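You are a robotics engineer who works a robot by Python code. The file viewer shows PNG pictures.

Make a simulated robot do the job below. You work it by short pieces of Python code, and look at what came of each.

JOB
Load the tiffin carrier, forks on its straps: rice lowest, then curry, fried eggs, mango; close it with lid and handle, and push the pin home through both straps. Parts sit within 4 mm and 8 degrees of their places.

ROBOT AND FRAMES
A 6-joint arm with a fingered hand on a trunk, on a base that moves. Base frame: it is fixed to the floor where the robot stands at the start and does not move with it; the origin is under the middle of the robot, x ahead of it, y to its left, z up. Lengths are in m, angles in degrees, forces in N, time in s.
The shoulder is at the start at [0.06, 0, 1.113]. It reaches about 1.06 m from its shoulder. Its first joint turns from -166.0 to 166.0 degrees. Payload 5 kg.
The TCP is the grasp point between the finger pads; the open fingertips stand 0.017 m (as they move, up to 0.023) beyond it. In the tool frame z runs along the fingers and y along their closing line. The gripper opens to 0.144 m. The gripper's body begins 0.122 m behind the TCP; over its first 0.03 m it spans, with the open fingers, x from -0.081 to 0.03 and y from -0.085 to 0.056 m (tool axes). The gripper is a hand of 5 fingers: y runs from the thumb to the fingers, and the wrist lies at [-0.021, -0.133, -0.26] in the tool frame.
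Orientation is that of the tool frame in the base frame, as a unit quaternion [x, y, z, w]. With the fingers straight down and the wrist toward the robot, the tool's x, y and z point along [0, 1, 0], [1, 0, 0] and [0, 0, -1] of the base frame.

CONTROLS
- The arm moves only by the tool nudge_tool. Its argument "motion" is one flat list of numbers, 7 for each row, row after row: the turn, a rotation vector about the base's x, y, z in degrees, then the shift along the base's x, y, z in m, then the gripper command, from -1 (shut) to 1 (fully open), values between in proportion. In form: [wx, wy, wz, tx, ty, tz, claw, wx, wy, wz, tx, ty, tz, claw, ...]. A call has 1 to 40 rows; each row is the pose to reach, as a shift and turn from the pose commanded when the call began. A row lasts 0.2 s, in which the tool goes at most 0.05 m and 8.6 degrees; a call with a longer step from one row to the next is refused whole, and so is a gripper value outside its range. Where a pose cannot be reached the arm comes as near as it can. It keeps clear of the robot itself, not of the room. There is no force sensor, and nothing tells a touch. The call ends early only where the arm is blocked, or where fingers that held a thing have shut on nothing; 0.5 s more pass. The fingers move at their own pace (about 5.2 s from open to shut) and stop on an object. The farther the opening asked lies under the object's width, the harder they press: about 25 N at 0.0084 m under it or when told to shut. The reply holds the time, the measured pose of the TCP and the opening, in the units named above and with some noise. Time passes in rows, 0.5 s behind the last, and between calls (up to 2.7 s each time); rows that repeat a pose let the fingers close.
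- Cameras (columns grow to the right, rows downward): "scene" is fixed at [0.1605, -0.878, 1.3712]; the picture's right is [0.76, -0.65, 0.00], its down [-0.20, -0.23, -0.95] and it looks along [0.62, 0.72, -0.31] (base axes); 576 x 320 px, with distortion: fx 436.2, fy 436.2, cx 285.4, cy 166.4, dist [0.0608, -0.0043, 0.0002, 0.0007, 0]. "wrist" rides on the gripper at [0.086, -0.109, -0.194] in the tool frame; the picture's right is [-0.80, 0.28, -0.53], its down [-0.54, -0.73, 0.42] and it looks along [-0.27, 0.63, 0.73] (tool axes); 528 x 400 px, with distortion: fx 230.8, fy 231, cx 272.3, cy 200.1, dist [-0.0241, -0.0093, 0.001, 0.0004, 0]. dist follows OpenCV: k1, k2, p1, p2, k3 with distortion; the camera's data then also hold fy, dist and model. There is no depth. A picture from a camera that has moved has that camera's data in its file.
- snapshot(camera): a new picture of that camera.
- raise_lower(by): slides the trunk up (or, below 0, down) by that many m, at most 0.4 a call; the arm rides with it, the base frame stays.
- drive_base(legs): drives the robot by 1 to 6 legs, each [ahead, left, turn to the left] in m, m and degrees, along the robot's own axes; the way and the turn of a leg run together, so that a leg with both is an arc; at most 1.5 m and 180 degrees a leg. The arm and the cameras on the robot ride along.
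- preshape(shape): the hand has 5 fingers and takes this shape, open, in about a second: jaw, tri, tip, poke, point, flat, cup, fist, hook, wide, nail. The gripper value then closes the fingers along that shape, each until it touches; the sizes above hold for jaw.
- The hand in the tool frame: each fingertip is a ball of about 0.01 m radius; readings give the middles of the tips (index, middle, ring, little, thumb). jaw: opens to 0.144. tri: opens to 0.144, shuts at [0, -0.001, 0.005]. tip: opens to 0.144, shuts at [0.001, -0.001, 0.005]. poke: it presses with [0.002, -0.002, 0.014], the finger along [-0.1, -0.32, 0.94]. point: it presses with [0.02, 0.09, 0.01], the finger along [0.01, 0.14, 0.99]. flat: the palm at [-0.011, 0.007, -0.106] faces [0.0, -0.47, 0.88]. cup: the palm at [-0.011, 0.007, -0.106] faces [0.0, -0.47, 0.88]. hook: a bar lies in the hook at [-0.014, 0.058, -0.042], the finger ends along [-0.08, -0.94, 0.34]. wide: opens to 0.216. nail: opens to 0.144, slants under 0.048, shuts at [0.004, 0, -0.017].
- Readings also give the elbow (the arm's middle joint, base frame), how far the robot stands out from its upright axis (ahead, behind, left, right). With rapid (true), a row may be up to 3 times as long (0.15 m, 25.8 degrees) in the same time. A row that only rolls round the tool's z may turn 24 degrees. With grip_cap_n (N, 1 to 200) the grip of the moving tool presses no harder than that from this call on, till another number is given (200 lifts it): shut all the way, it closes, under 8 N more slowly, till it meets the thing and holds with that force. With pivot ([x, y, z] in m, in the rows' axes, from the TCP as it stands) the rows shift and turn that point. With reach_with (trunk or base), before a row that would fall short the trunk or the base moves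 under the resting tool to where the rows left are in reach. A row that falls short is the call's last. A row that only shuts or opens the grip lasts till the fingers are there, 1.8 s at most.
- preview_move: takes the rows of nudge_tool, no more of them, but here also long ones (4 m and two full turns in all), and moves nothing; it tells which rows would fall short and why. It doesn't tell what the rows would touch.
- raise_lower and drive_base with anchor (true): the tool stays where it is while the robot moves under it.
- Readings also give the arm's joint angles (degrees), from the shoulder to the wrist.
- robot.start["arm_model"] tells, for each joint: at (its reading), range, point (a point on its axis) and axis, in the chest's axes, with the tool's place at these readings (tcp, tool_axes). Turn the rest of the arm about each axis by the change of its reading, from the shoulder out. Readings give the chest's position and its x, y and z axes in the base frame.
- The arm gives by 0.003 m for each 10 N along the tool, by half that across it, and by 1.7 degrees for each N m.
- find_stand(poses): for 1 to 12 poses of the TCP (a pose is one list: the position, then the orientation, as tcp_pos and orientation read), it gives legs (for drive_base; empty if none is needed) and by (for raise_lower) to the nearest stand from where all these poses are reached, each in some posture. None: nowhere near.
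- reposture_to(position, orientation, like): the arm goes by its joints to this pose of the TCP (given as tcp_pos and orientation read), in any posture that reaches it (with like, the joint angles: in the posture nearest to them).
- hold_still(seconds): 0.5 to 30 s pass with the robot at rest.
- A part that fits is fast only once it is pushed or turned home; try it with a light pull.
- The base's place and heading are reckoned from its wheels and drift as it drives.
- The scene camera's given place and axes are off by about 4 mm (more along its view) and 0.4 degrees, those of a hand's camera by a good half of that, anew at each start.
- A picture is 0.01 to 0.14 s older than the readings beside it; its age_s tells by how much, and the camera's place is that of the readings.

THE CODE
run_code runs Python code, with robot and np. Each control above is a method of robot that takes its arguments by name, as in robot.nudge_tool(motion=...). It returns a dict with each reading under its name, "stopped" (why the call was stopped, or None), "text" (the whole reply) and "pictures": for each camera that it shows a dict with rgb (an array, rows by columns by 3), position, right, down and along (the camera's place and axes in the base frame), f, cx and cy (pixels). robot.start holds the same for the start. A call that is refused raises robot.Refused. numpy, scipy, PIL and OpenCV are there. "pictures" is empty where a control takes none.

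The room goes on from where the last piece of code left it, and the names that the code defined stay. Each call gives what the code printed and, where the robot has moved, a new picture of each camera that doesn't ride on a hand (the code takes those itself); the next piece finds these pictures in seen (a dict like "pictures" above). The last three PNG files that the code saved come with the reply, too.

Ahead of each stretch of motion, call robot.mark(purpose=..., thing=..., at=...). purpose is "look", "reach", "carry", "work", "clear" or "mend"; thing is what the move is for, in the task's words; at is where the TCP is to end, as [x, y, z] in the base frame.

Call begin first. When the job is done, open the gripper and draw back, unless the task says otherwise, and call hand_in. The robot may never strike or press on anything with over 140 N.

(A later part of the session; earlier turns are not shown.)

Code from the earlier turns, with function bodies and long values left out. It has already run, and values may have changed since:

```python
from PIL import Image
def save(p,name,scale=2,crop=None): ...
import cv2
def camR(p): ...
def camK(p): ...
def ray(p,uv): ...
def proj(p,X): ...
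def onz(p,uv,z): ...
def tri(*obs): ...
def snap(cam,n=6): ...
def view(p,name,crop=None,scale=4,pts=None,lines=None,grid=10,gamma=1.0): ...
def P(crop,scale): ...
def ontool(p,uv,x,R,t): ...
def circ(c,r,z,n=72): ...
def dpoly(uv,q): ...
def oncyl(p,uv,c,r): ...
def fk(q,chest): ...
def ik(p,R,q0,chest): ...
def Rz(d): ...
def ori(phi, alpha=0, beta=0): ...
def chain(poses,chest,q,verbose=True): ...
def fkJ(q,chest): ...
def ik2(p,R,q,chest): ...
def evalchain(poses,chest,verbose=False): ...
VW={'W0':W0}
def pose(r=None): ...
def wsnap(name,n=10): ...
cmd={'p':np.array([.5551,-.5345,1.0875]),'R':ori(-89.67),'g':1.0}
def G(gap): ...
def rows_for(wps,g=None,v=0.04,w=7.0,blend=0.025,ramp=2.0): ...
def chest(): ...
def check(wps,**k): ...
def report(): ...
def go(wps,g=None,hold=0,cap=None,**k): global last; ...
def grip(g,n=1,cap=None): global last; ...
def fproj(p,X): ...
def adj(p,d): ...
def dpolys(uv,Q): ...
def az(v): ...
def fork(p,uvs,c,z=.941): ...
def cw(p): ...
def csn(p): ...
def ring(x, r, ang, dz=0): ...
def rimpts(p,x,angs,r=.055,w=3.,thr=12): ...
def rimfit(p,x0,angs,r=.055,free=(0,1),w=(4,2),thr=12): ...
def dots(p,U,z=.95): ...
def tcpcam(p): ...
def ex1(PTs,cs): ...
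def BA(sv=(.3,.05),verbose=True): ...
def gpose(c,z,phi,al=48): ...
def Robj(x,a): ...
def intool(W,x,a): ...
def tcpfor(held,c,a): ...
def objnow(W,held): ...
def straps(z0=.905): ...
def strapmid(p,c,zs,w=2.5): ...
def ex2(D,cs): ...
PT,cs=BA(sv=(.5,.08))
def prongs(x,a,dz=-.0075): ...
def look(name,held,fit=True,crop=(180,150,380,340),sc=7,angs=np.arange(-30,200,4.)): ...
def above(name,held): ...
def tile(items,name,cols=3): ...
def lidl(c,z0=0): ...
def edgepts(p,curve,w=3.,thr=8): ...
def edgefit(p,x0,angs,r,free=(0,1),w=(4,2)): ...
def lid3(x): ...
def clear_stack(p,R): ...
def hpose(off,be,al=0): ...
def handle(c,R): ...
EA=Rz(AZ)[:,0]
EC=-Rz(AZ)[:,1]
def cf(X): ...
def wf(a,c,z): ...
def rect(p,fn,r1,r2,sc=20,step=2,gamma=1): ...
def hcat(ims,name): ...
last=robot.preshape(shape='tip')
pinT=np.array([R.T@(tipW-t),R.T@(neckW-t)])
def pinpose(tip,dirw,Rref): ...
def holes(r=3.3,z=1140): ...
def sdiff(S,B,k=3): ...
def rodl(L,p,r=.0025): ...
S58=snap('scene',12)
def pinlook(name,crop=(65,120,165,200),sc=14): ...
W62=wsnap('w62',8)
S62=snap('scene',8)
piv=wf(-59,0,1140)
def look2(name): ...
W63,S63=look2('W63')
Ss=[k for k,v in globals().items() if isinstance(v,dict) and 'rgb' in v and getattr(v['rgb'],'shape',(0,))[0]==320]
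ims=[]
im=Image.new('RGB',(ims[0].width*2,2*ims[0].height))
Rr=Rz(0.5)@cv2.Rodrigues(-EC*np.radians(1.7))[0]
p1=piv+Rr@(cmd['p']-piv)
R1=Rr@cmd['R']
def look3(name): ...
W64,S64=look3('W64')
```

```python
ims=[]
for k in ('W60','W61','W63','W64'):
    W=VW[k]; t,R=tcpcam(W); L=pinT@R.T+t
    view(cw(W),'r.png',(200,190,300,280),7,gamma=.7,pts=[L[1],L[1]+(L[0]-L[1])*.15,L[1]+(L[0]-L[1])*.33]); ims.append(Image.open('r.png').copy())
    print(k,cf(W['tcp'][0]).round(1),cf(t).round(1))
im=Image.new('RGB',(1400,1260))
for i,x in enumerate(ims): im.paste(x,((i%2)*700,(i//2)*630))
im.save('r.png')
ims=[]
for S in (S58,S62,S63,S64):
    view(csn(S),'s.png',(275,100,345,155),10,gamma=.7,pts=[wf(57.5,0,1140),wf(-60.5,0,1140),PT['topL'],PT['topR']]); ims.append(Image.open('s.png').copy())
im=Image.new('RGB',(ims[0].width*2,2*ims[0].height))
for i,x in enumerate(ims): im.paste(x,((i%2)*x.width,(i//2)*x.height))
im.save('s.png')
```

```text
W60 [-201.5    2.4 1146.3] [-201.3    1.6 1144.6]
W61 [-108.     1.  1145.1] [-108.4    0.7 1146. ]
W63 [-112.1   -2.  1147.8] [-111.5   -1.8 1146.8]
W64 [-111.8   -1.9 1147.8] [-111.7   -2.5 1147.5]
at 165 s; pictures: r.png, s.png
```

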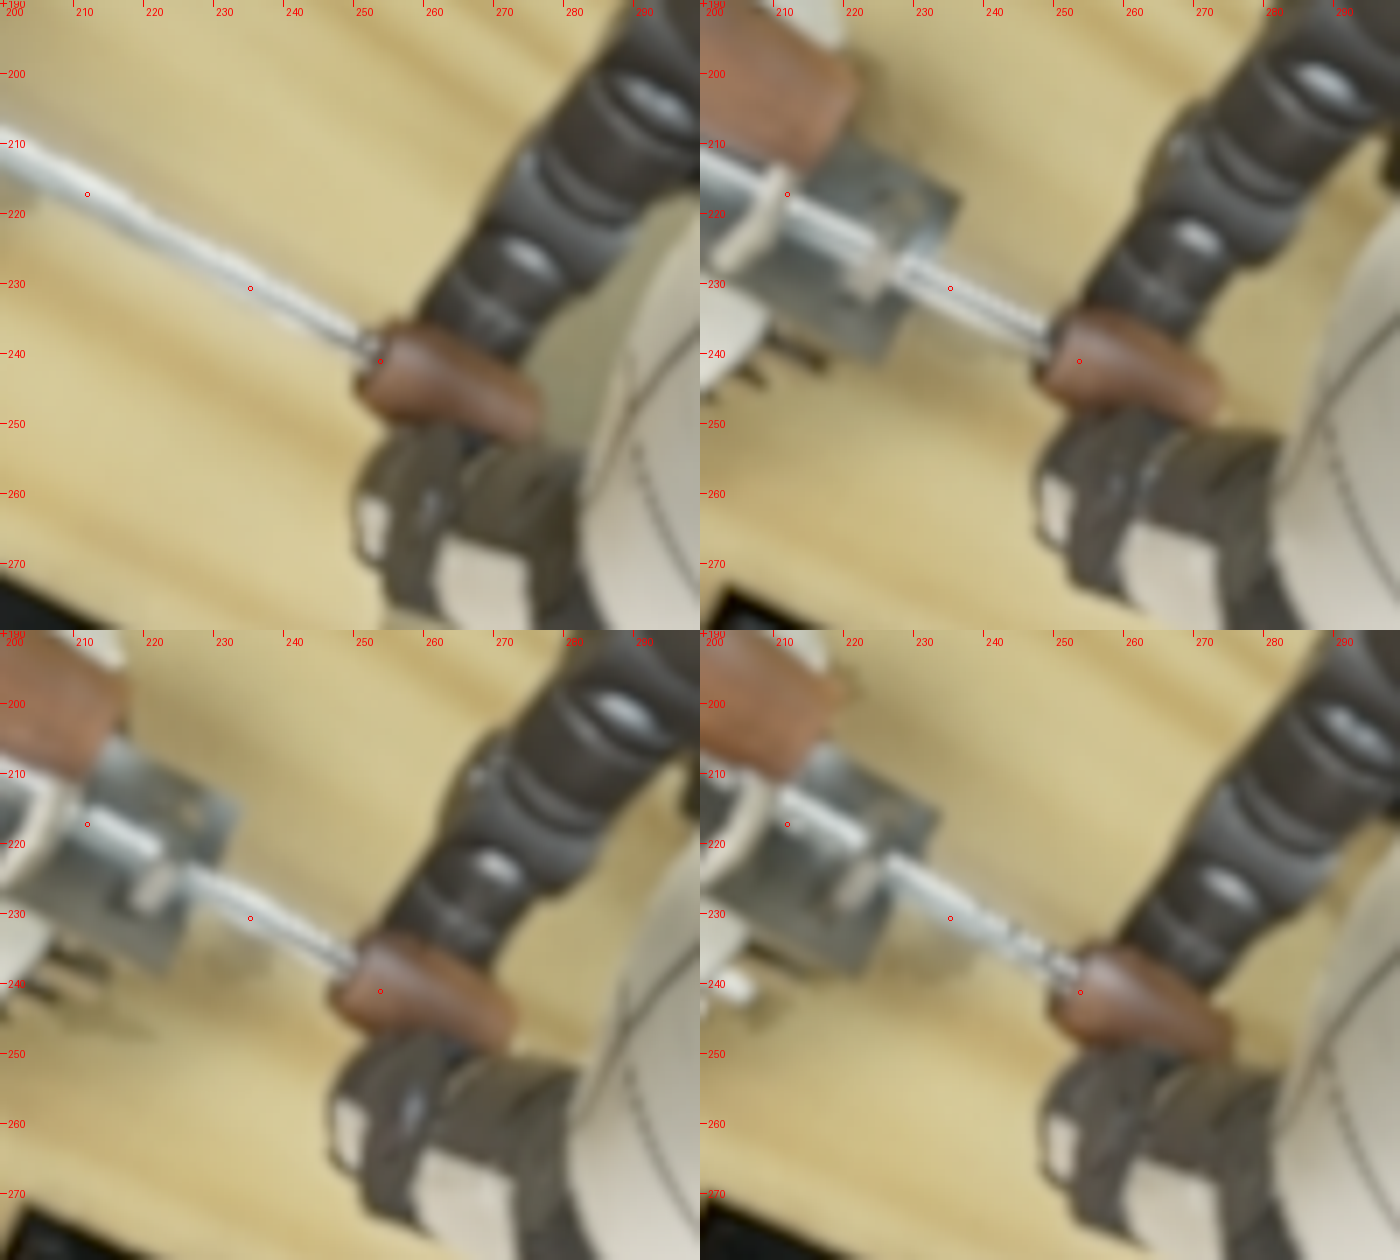

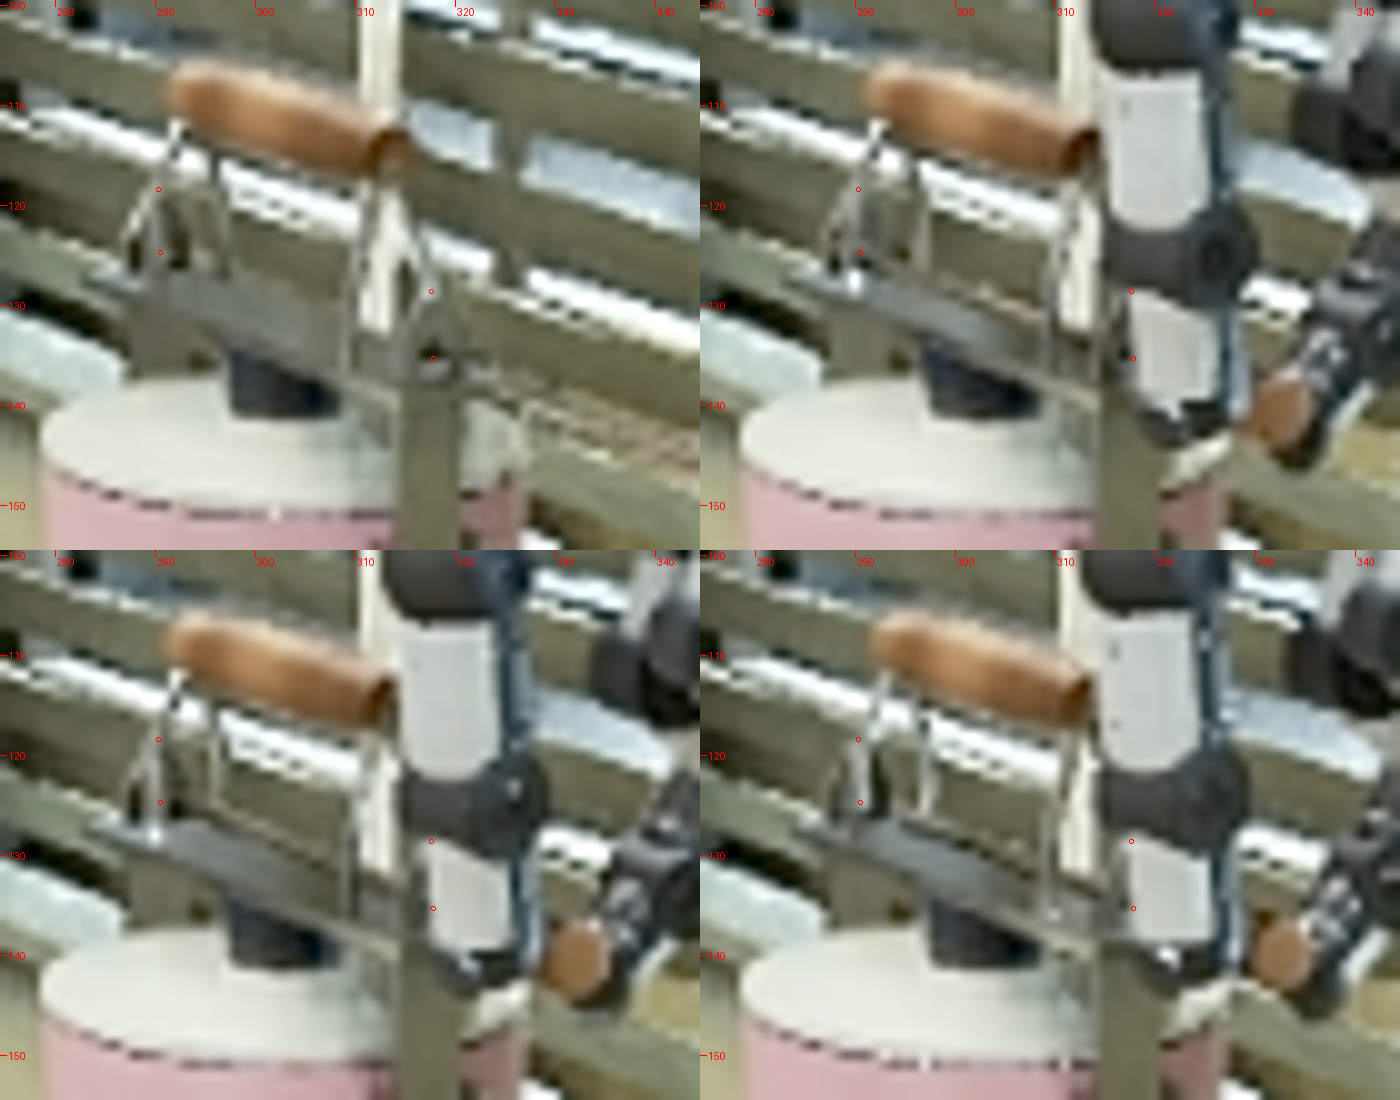

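```python
Rr=Rz(2.2)@cv2.Rodrigues(EC*np.radians(0.8))[0]
p1=piv+Rr@(cmd['p']-piv)+EA*0.003; R1=Rr@cmd['R']
print(cf(cmd['p']),cf(p1))
robot.mark(purpose='work',thing='pin',at=[float(x) for x in p1])
go([(p1,R1)],v=0.0015,w=0.7)
W65,S65=look3('W65')
```

```text
[-112.2837   -1.8455 1147.7708] [-109.4185    0.2053 1147.0261]
t 165.9 stop None tcp [ 0.8062 -0.2628  1.1464] err mm [-0.2  2.3 -0.6] rot [-0.01  0.11  0.26] gap 0.0133 q [16.5, 2.1, 0.0, 78.1, -25.8, 92.9, -31.9] chest 0.9733
tcp [-107.1    0.5 1146. ] nominal [[  53.3   -2.7 1139.6]
 [ -93.7   -1.4 1141.7]]
[0.001, 0.0144, 0.0042] [0.0017, -0.0164, 0.0037] 0.0133
at 166 s; pictures: scene, r.png
```

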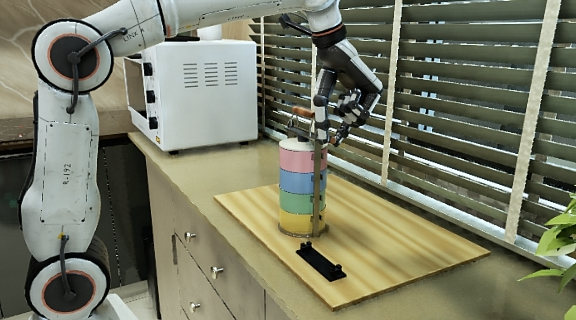

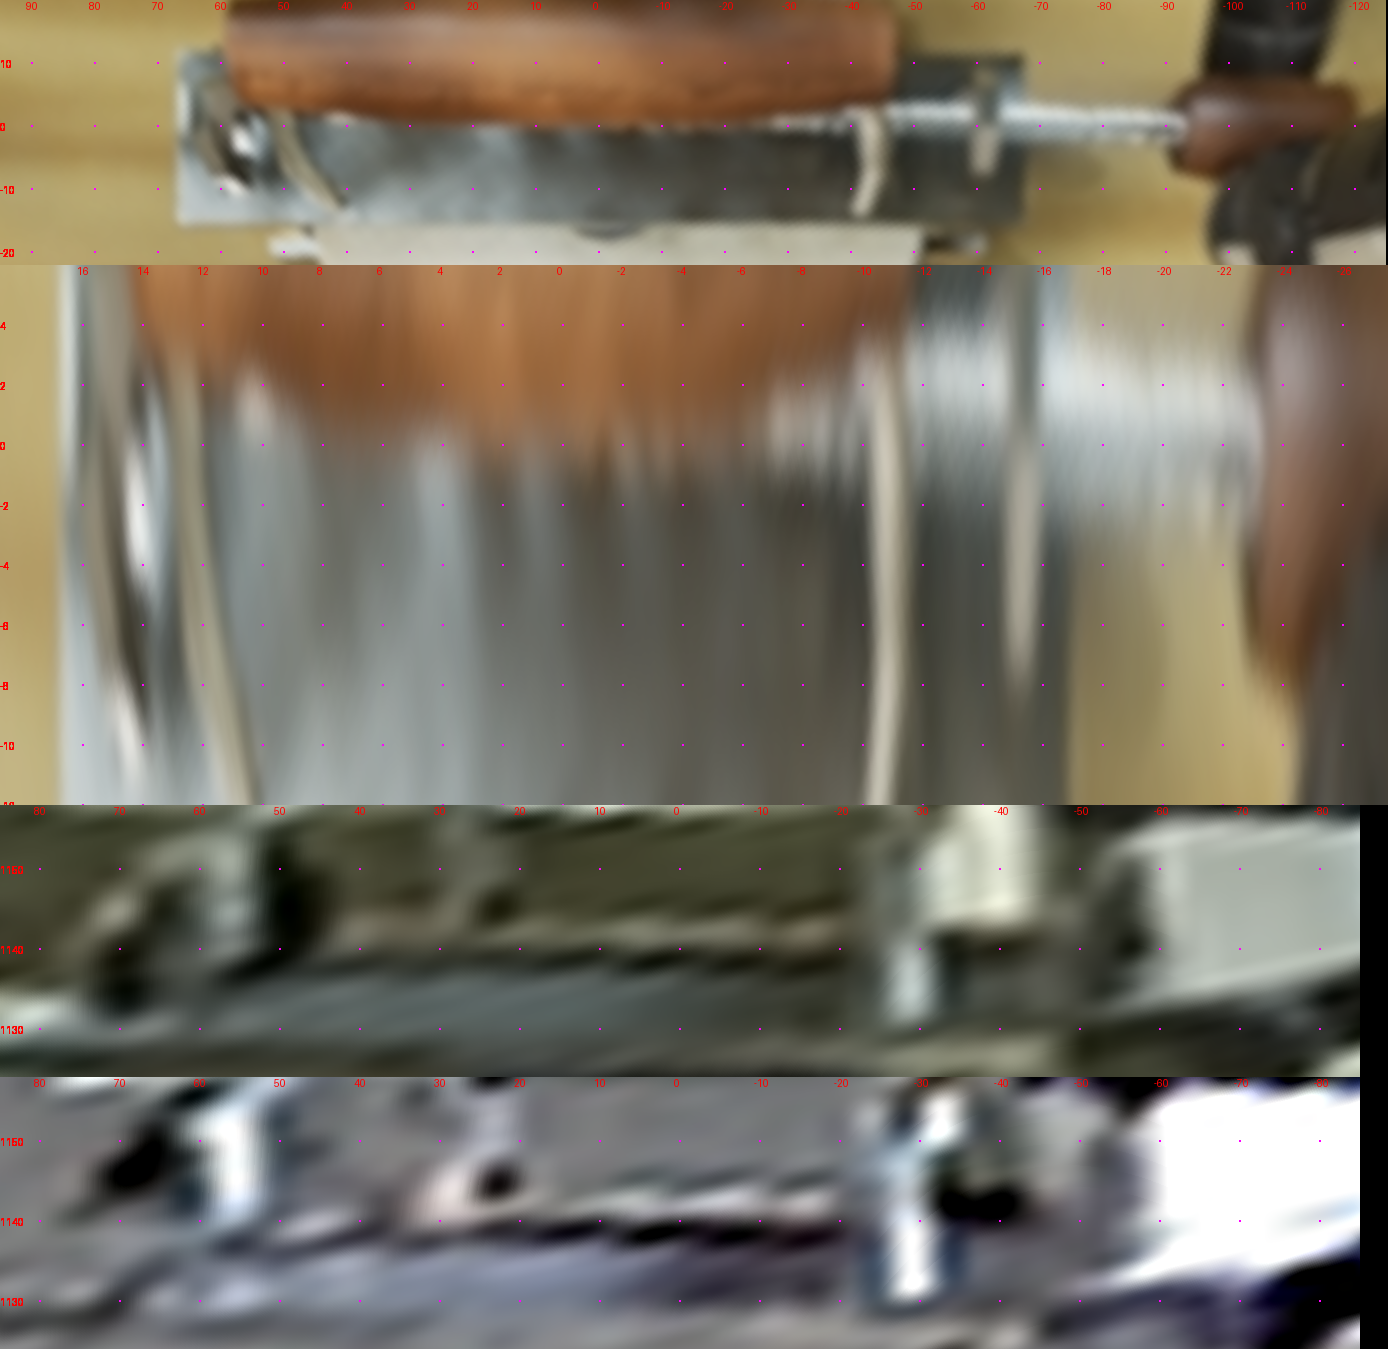

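```python
Rr=Rz(1.4)@cv2.Rodrigues(EC*np.radians(1.2))[0]
p1=piv+Rr@(cmd['p']-piv); R1=Rr@cmd['R']
print(cf(cmd['p']),cf(p1))
robot.mark(purpose='work',thing='pin',at=[float(x) for x in p1])
go([(p1,R1)],v=0.0015,w=0.7)
W66,S66=look3('W66')
```

```text
[-109.4185    0.2053 1147.0261] [-109.5345    1.4404 1145.9687]
t 167.1 stop None tcp [ 0.8072 -0.2642  1.1459] err mm [-0.4  1.2 -0.1] rot [-0.1  -0.14  0.02] gap 0.0135 q [17.4, 2.5, 0.0, 78.0, -24.0, 92.8, -33.9] chest 0.9733
tcp [-109.     2.2 1145.7] nominal [[  51.3   -4.8 1142. ]
 [ -95.7   -0.  1141.6]]
[0.001, 0.0144, 0.0042] [0.0017, -0.0164, 0.0037] 0.0135
at 167 s; pictures: scene, r.png
```

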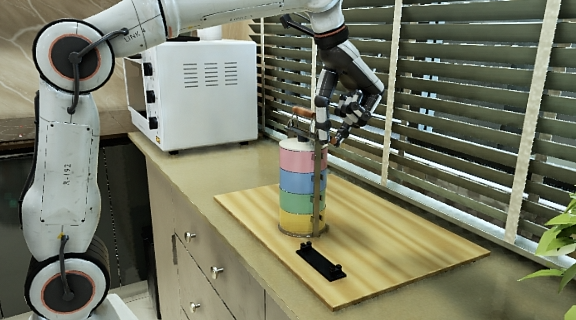

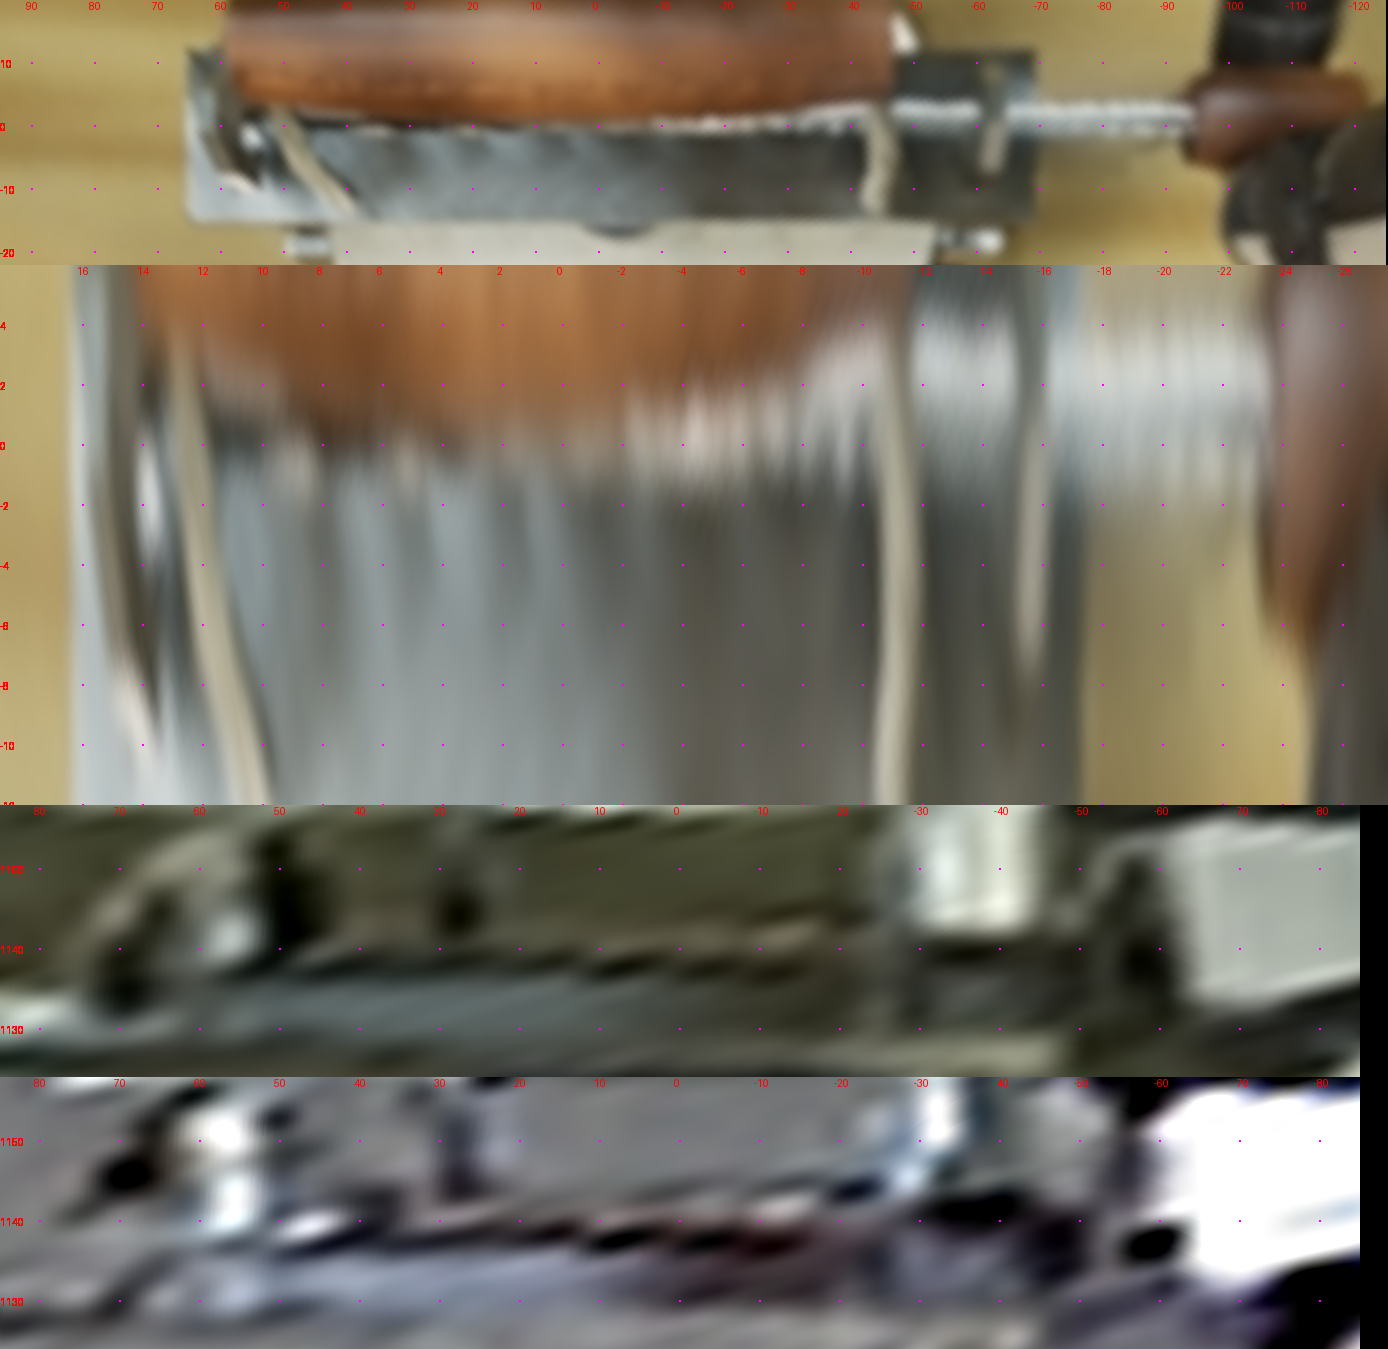

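```python
Rr=Rz(1.5)@cv2.Rodrigues(EC*np.radians(1.3))[0]
p1=piv+Rr@(cmd['p']-piv); R1=Rr@cmd['R']; p2=p1+EA*0.004
print(cf(cmd['p']),cf(p2))
robot.mark(purpose='work',thing='pin',at=[float(x) for x in p2])
go([(p1,R1),(p2,R1)],v=0.0015,w=0.7)
W67,S67=look3('W67')
```

```text
[-109.5345    1.4404 1145.9687] [-105.6018    2.7659 1144.8207]
t 169.0 stop None tcp [ 0.8087 -0.2622  1.1462] err mm [-0.9 -0.4  1.4] rot [ 0.18  0.   -0.13] gap 0.0134 q [18.2, 2.8, 0.0, 77.9, -21.9, 93.0, -35.7] chest 0.9733
tcp [-105.2    2.9 1144.3] nominal [[  55.1   -7.3 1145.1]
 [ -91.8    0.4 1140.7]]
[0.001, 0.0144, 0.0042] [0.0008, -0.0164, 0.0029] 0.0134
at 169 s; pictures: scene, r.png
```

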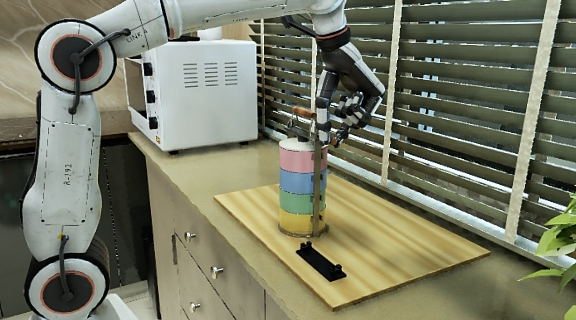

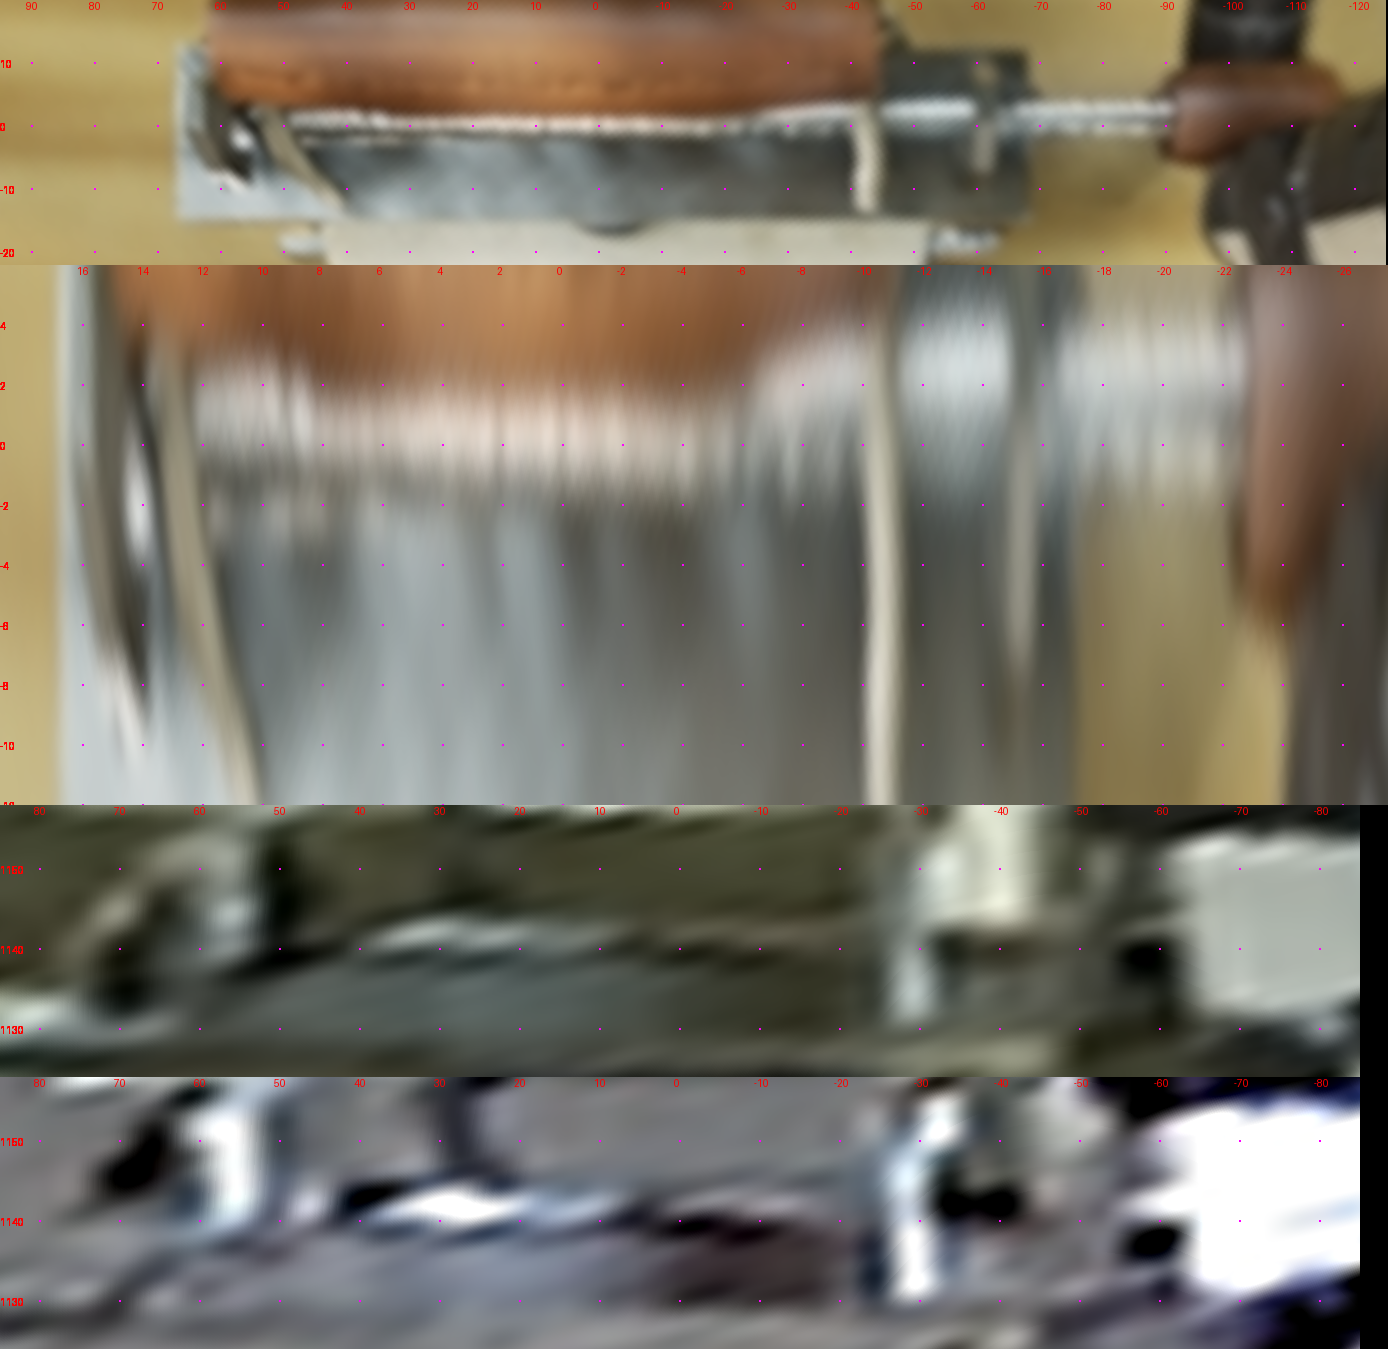

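```python
p2=cmd['p']+EA*0.012
robot.mark(purpose='work',thing='pin',at=[float(x) for x in p2])
go([(p2,None)],v=0.002)
W68,S68=look3('W68')
view(cw(W68),'w.png',(70,120,290,270),6)
```

```text
t 170.8 stop None tcp [ 0.8114 -0.2502  1.1461] err mm [-0.5 -0.2  1.3] rot [ 0.18  0.   -0.13] gap 0.0136 q [16.6, 2.7, 0.0, 78.0, -22.5, 93.0, -34.1] chest 0.9733
tcp [ -93.     2.4 1145.2] nominal [[  67.3   -7.8 1145.8]
 [ -79.6   -0.  1141.5]]
[0.001, 0.0144, 0.0042] [0.0008, -0.0164, 0.0029] 0.0136
at 171 s; pictures: scene, r.png, w.png
```

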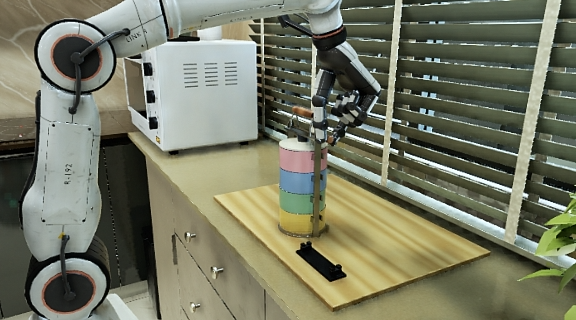

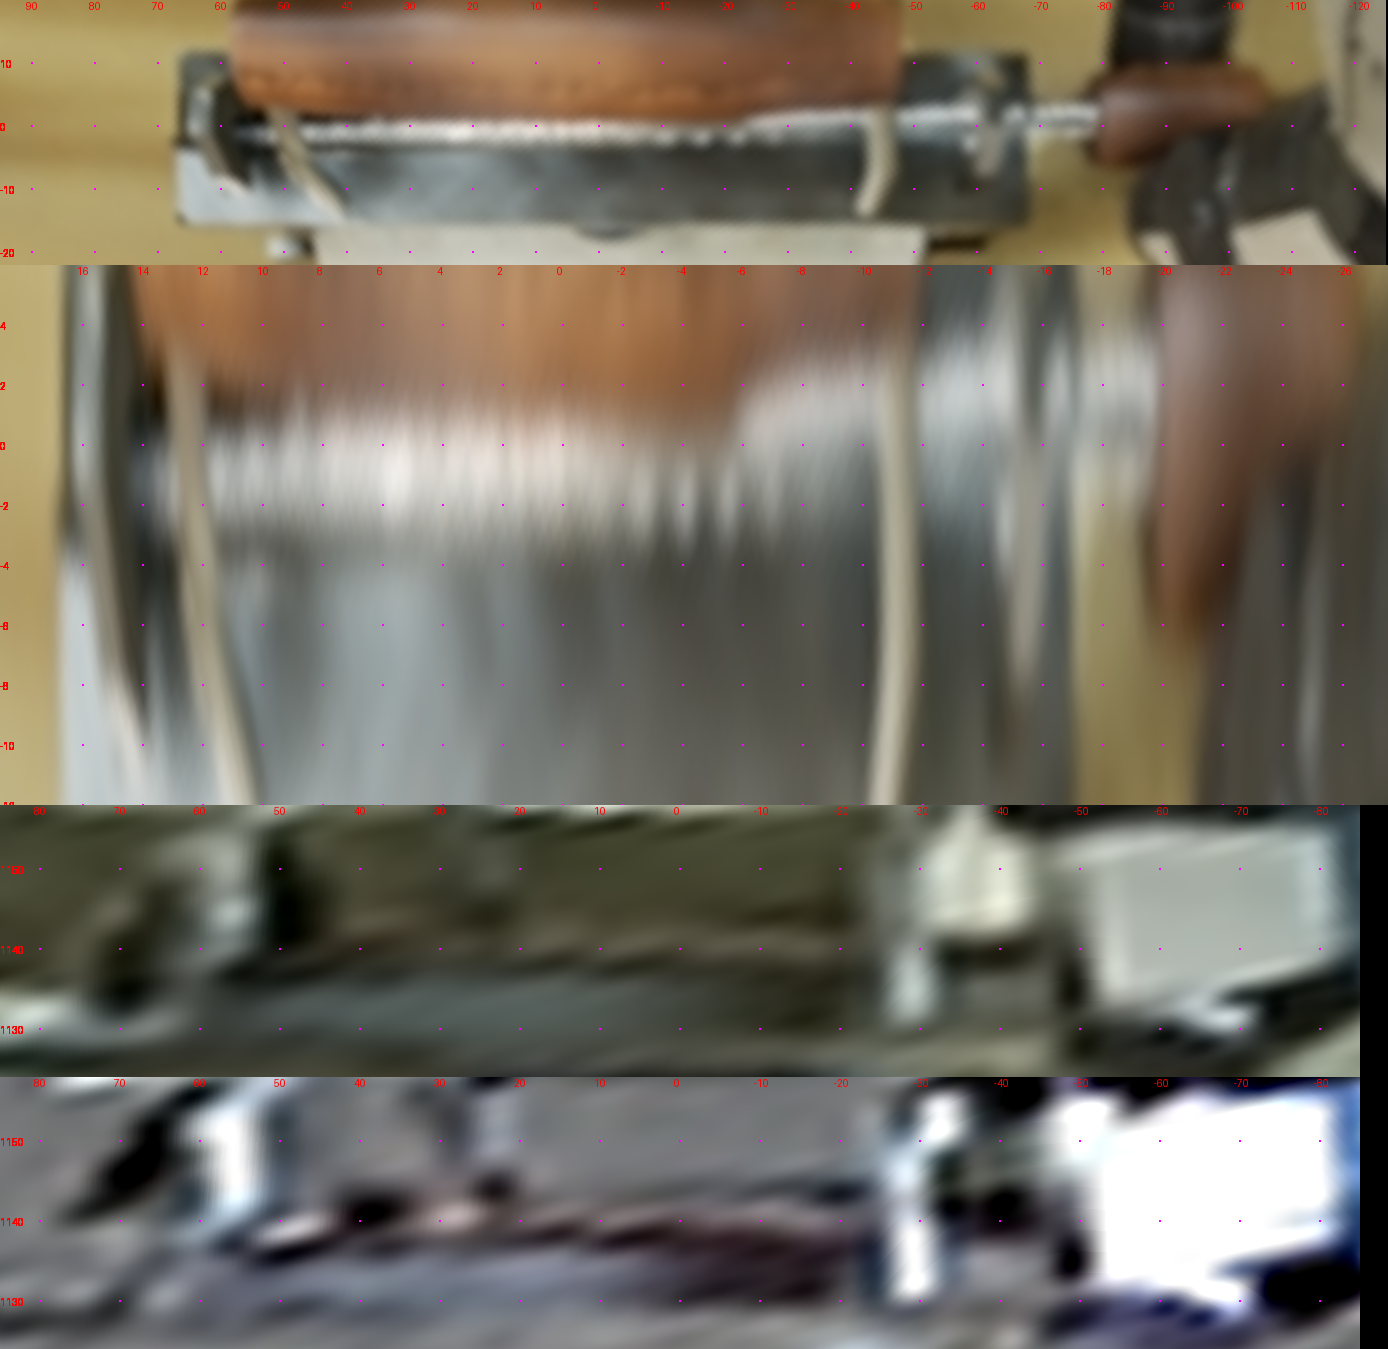

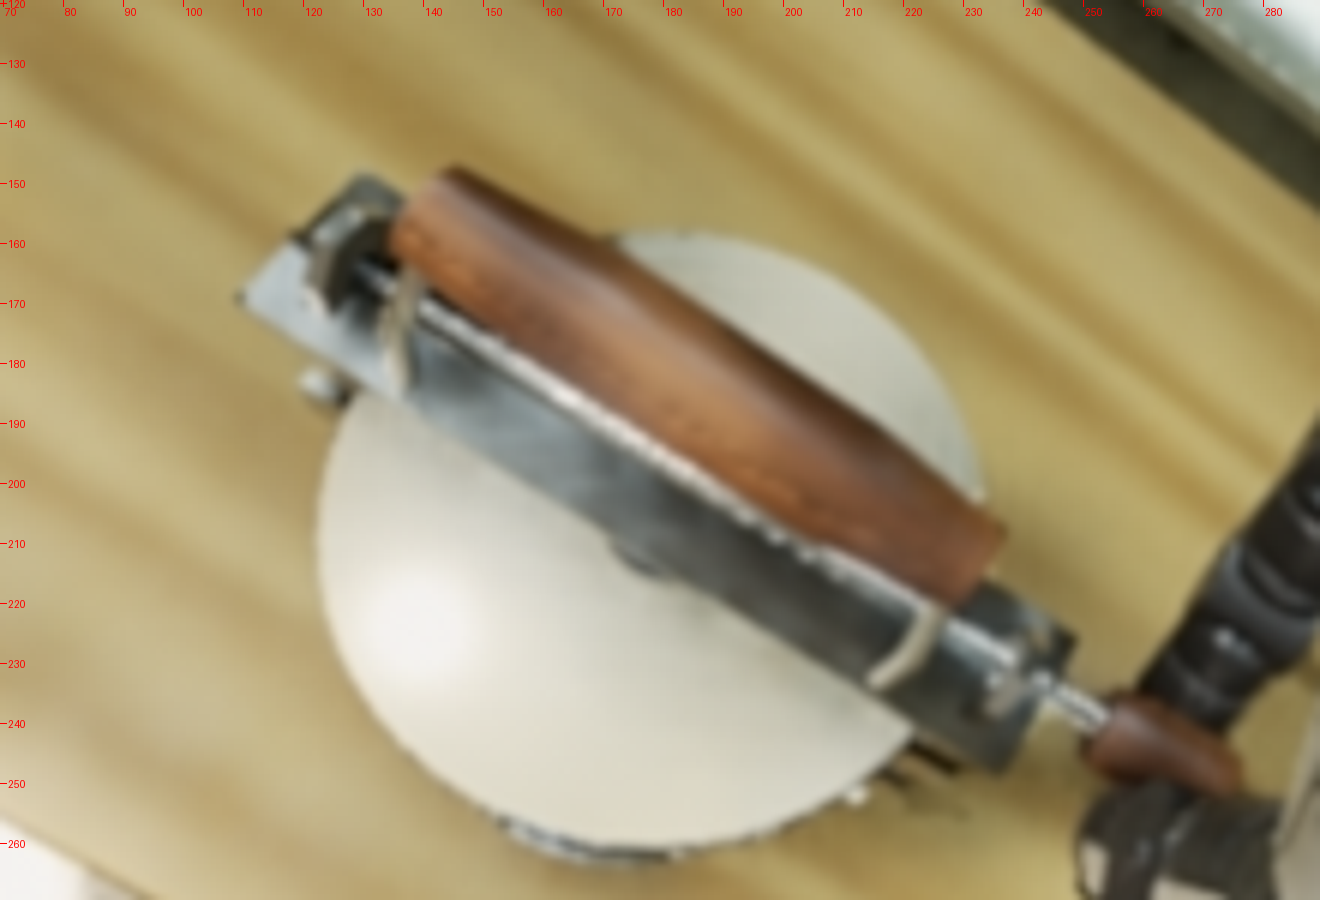

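```python
p2=cmd['p']+EA*0.012-EC*0.0003
robot.mark(purpose='work',thing='pin',at=[float(x) for x in p2])
go([(p2,None)],v=0.002)
W69,S69=look3('W69')
view(cw(W69),'w.png',(90,120,310,270),6)
view(sdiff(S69,S68,2),'s.png',(260,90,360,250),6)
```

```text
t 172.8 stop None tcp [ 0.8139 -0.2386  1.145 ] err mm [-0.1 -0.4  0.2] rot [-0.08  0.12 -0.34] gap 0.0139 q [15.1, 2.5, 0.0, 78.2, -23.2, 92.7, -32.4] chest 0.9733
tcp [ -83.3    2.4 1145.4] nominal [[  77.    -7.4 1145.6]
 [ -69.9   -0.  1141.7]]
[0.001, 0.0144, 0.0042] [0.0005, -0.0163, 0.0027] 0.0139
at 173 s; pictures: scene, r.png, w.png, s.png
```

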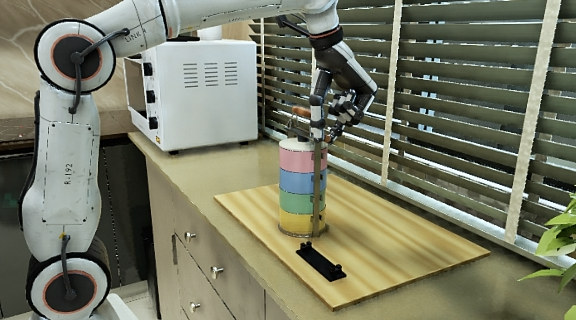

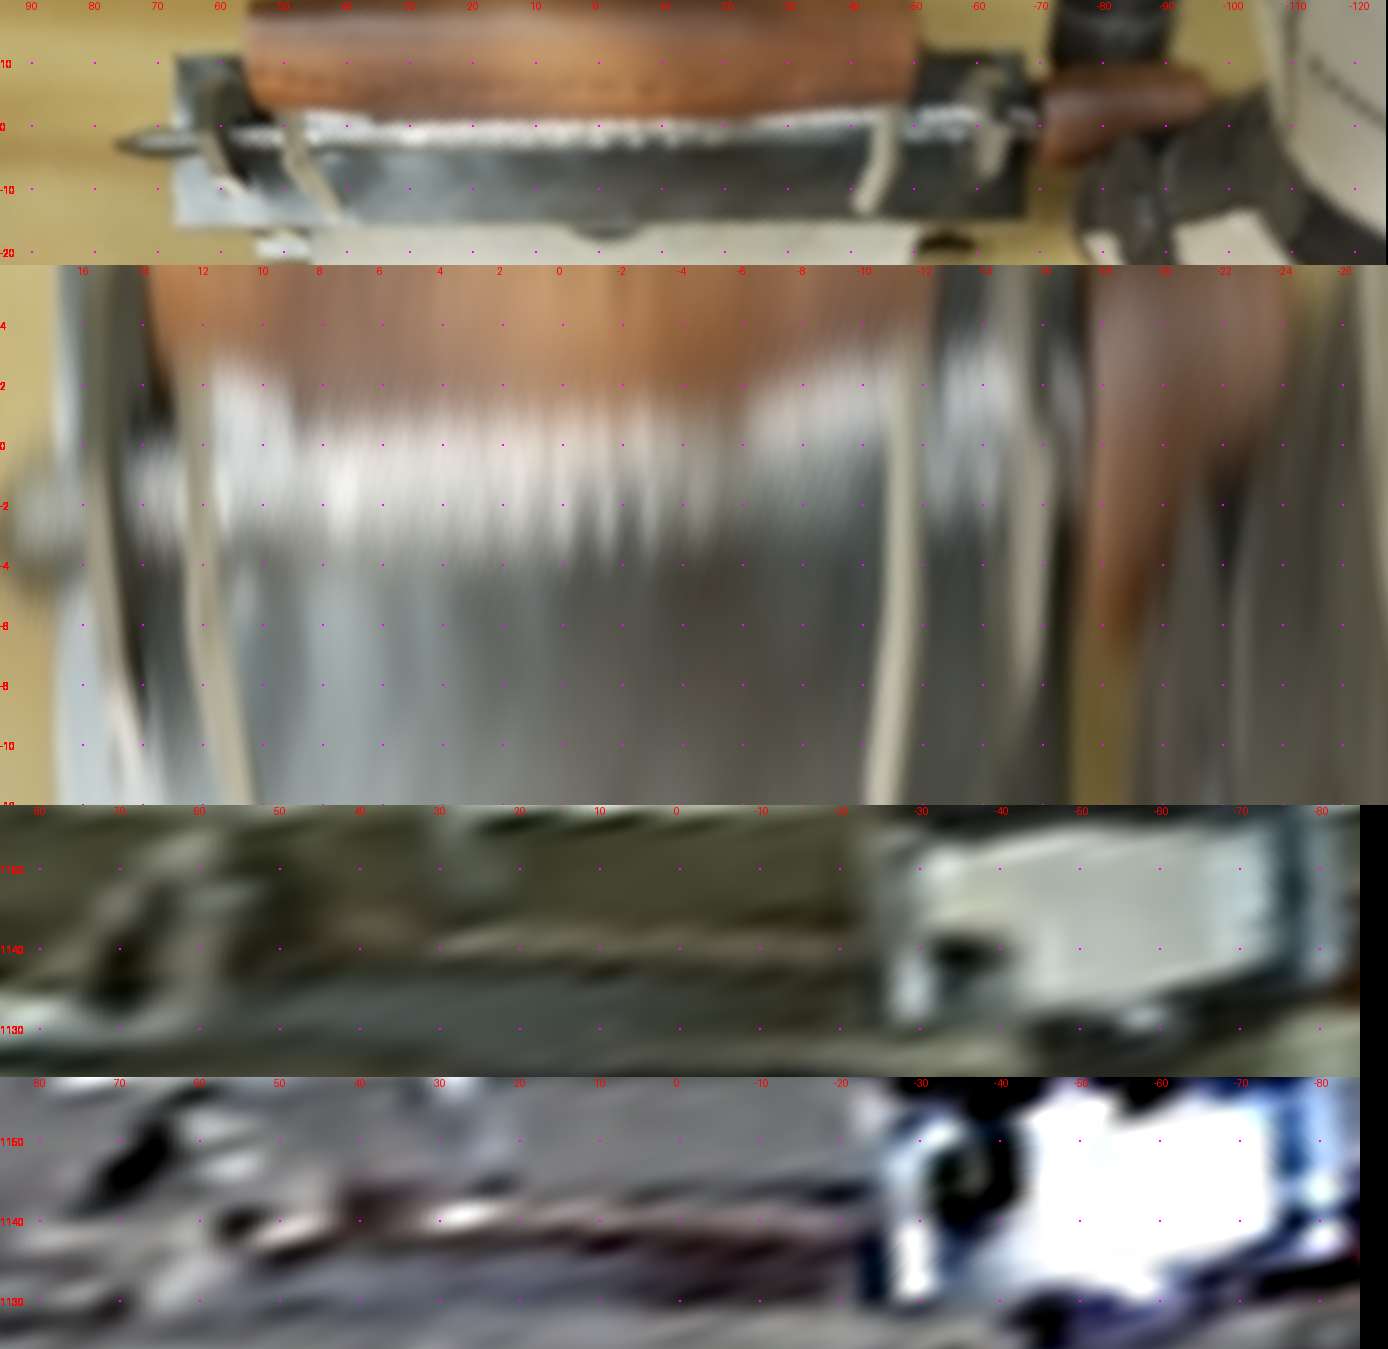

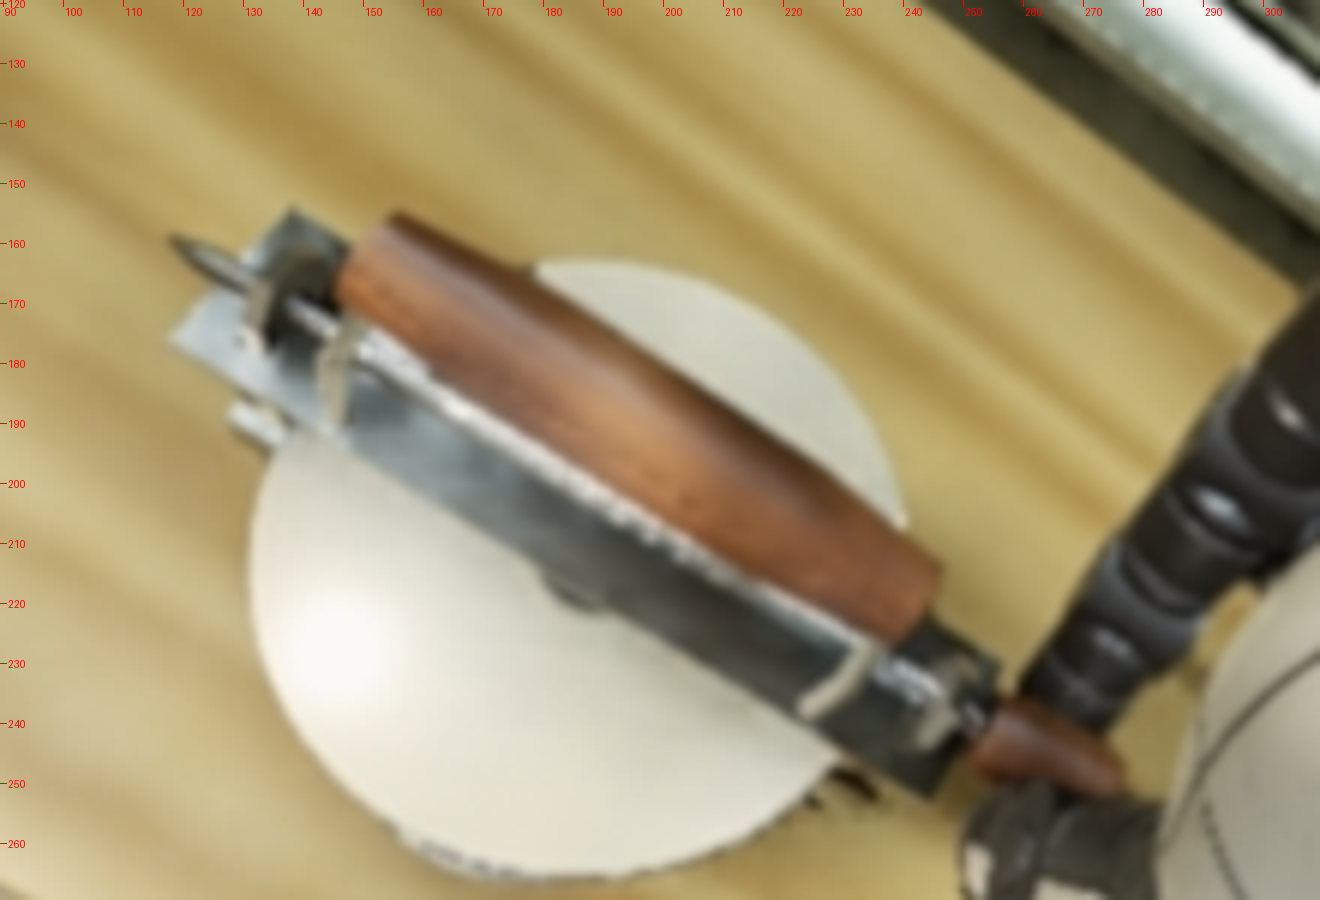

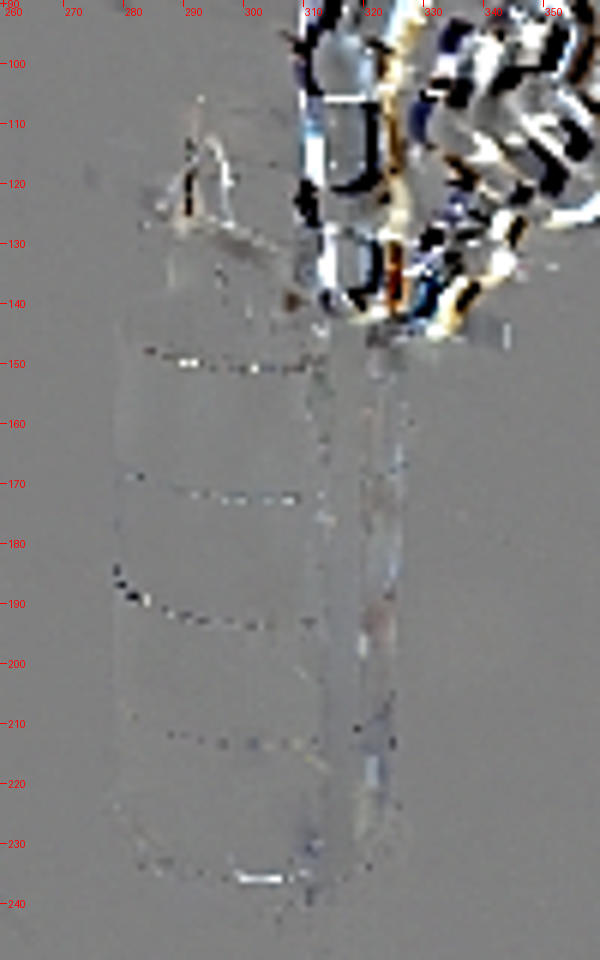

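```python
p2=cmd['p']+EA*0.003
robot.mark(purpose='work',thing='pin',at=[float(x) for x in p2])
go([(p2,None)],v=0.0015)
W70,S70=look3('W70')
ims=[rect(cw(W),lambda U,V:wf(U,V,0*U+1140),(90,-105),(16,-20),sc=8,step=10,gamma=.8) for W in (W68,W69,W70)]
im=Image.new('RGB',(ims[0].width,3*ims[0].height))
for i,x in enumerate(ims): im.paste(x,(0,i*x.height))
im.save('r.png')
ims=[]
for W in (W69,W70):
    view(cw(W),'w.png',(225,210,290,275),11,gamma=.6); ims.append(Image.open('w.png').copy())
im=Image.new('RGB',(2*ims[0].width,ims[0].height))
for i,x in enumerate(ims): im.paste(x,(i*x.width,0))
im.save('w.png')
view(sdiff(S70,S69,2),'s.png',(260,90,360,250),6)
```

```text
t 174.2 stop None tcp [ 0.8142 -0.2373  1.1458] err mm [-0.3 -2.   1. ] rot [-0.17  0.05 -0.33] gap 0.0139 q [14.8, 2.4, 0.0, 78.3, -23.3, 92.5, -31.9] chest 0.9733
tcp [ -80.3    3.2 1144.8] nominal [[  80.    -6.6 1144.9]
 [ -66.9    0.8 1141. ]]
[0.001, 0.0144, 0.0042] [0.0005, -0.0163, 0.0027] 0.0139
at 174 s; pictures: scene, r.png, w.png, s.png
```

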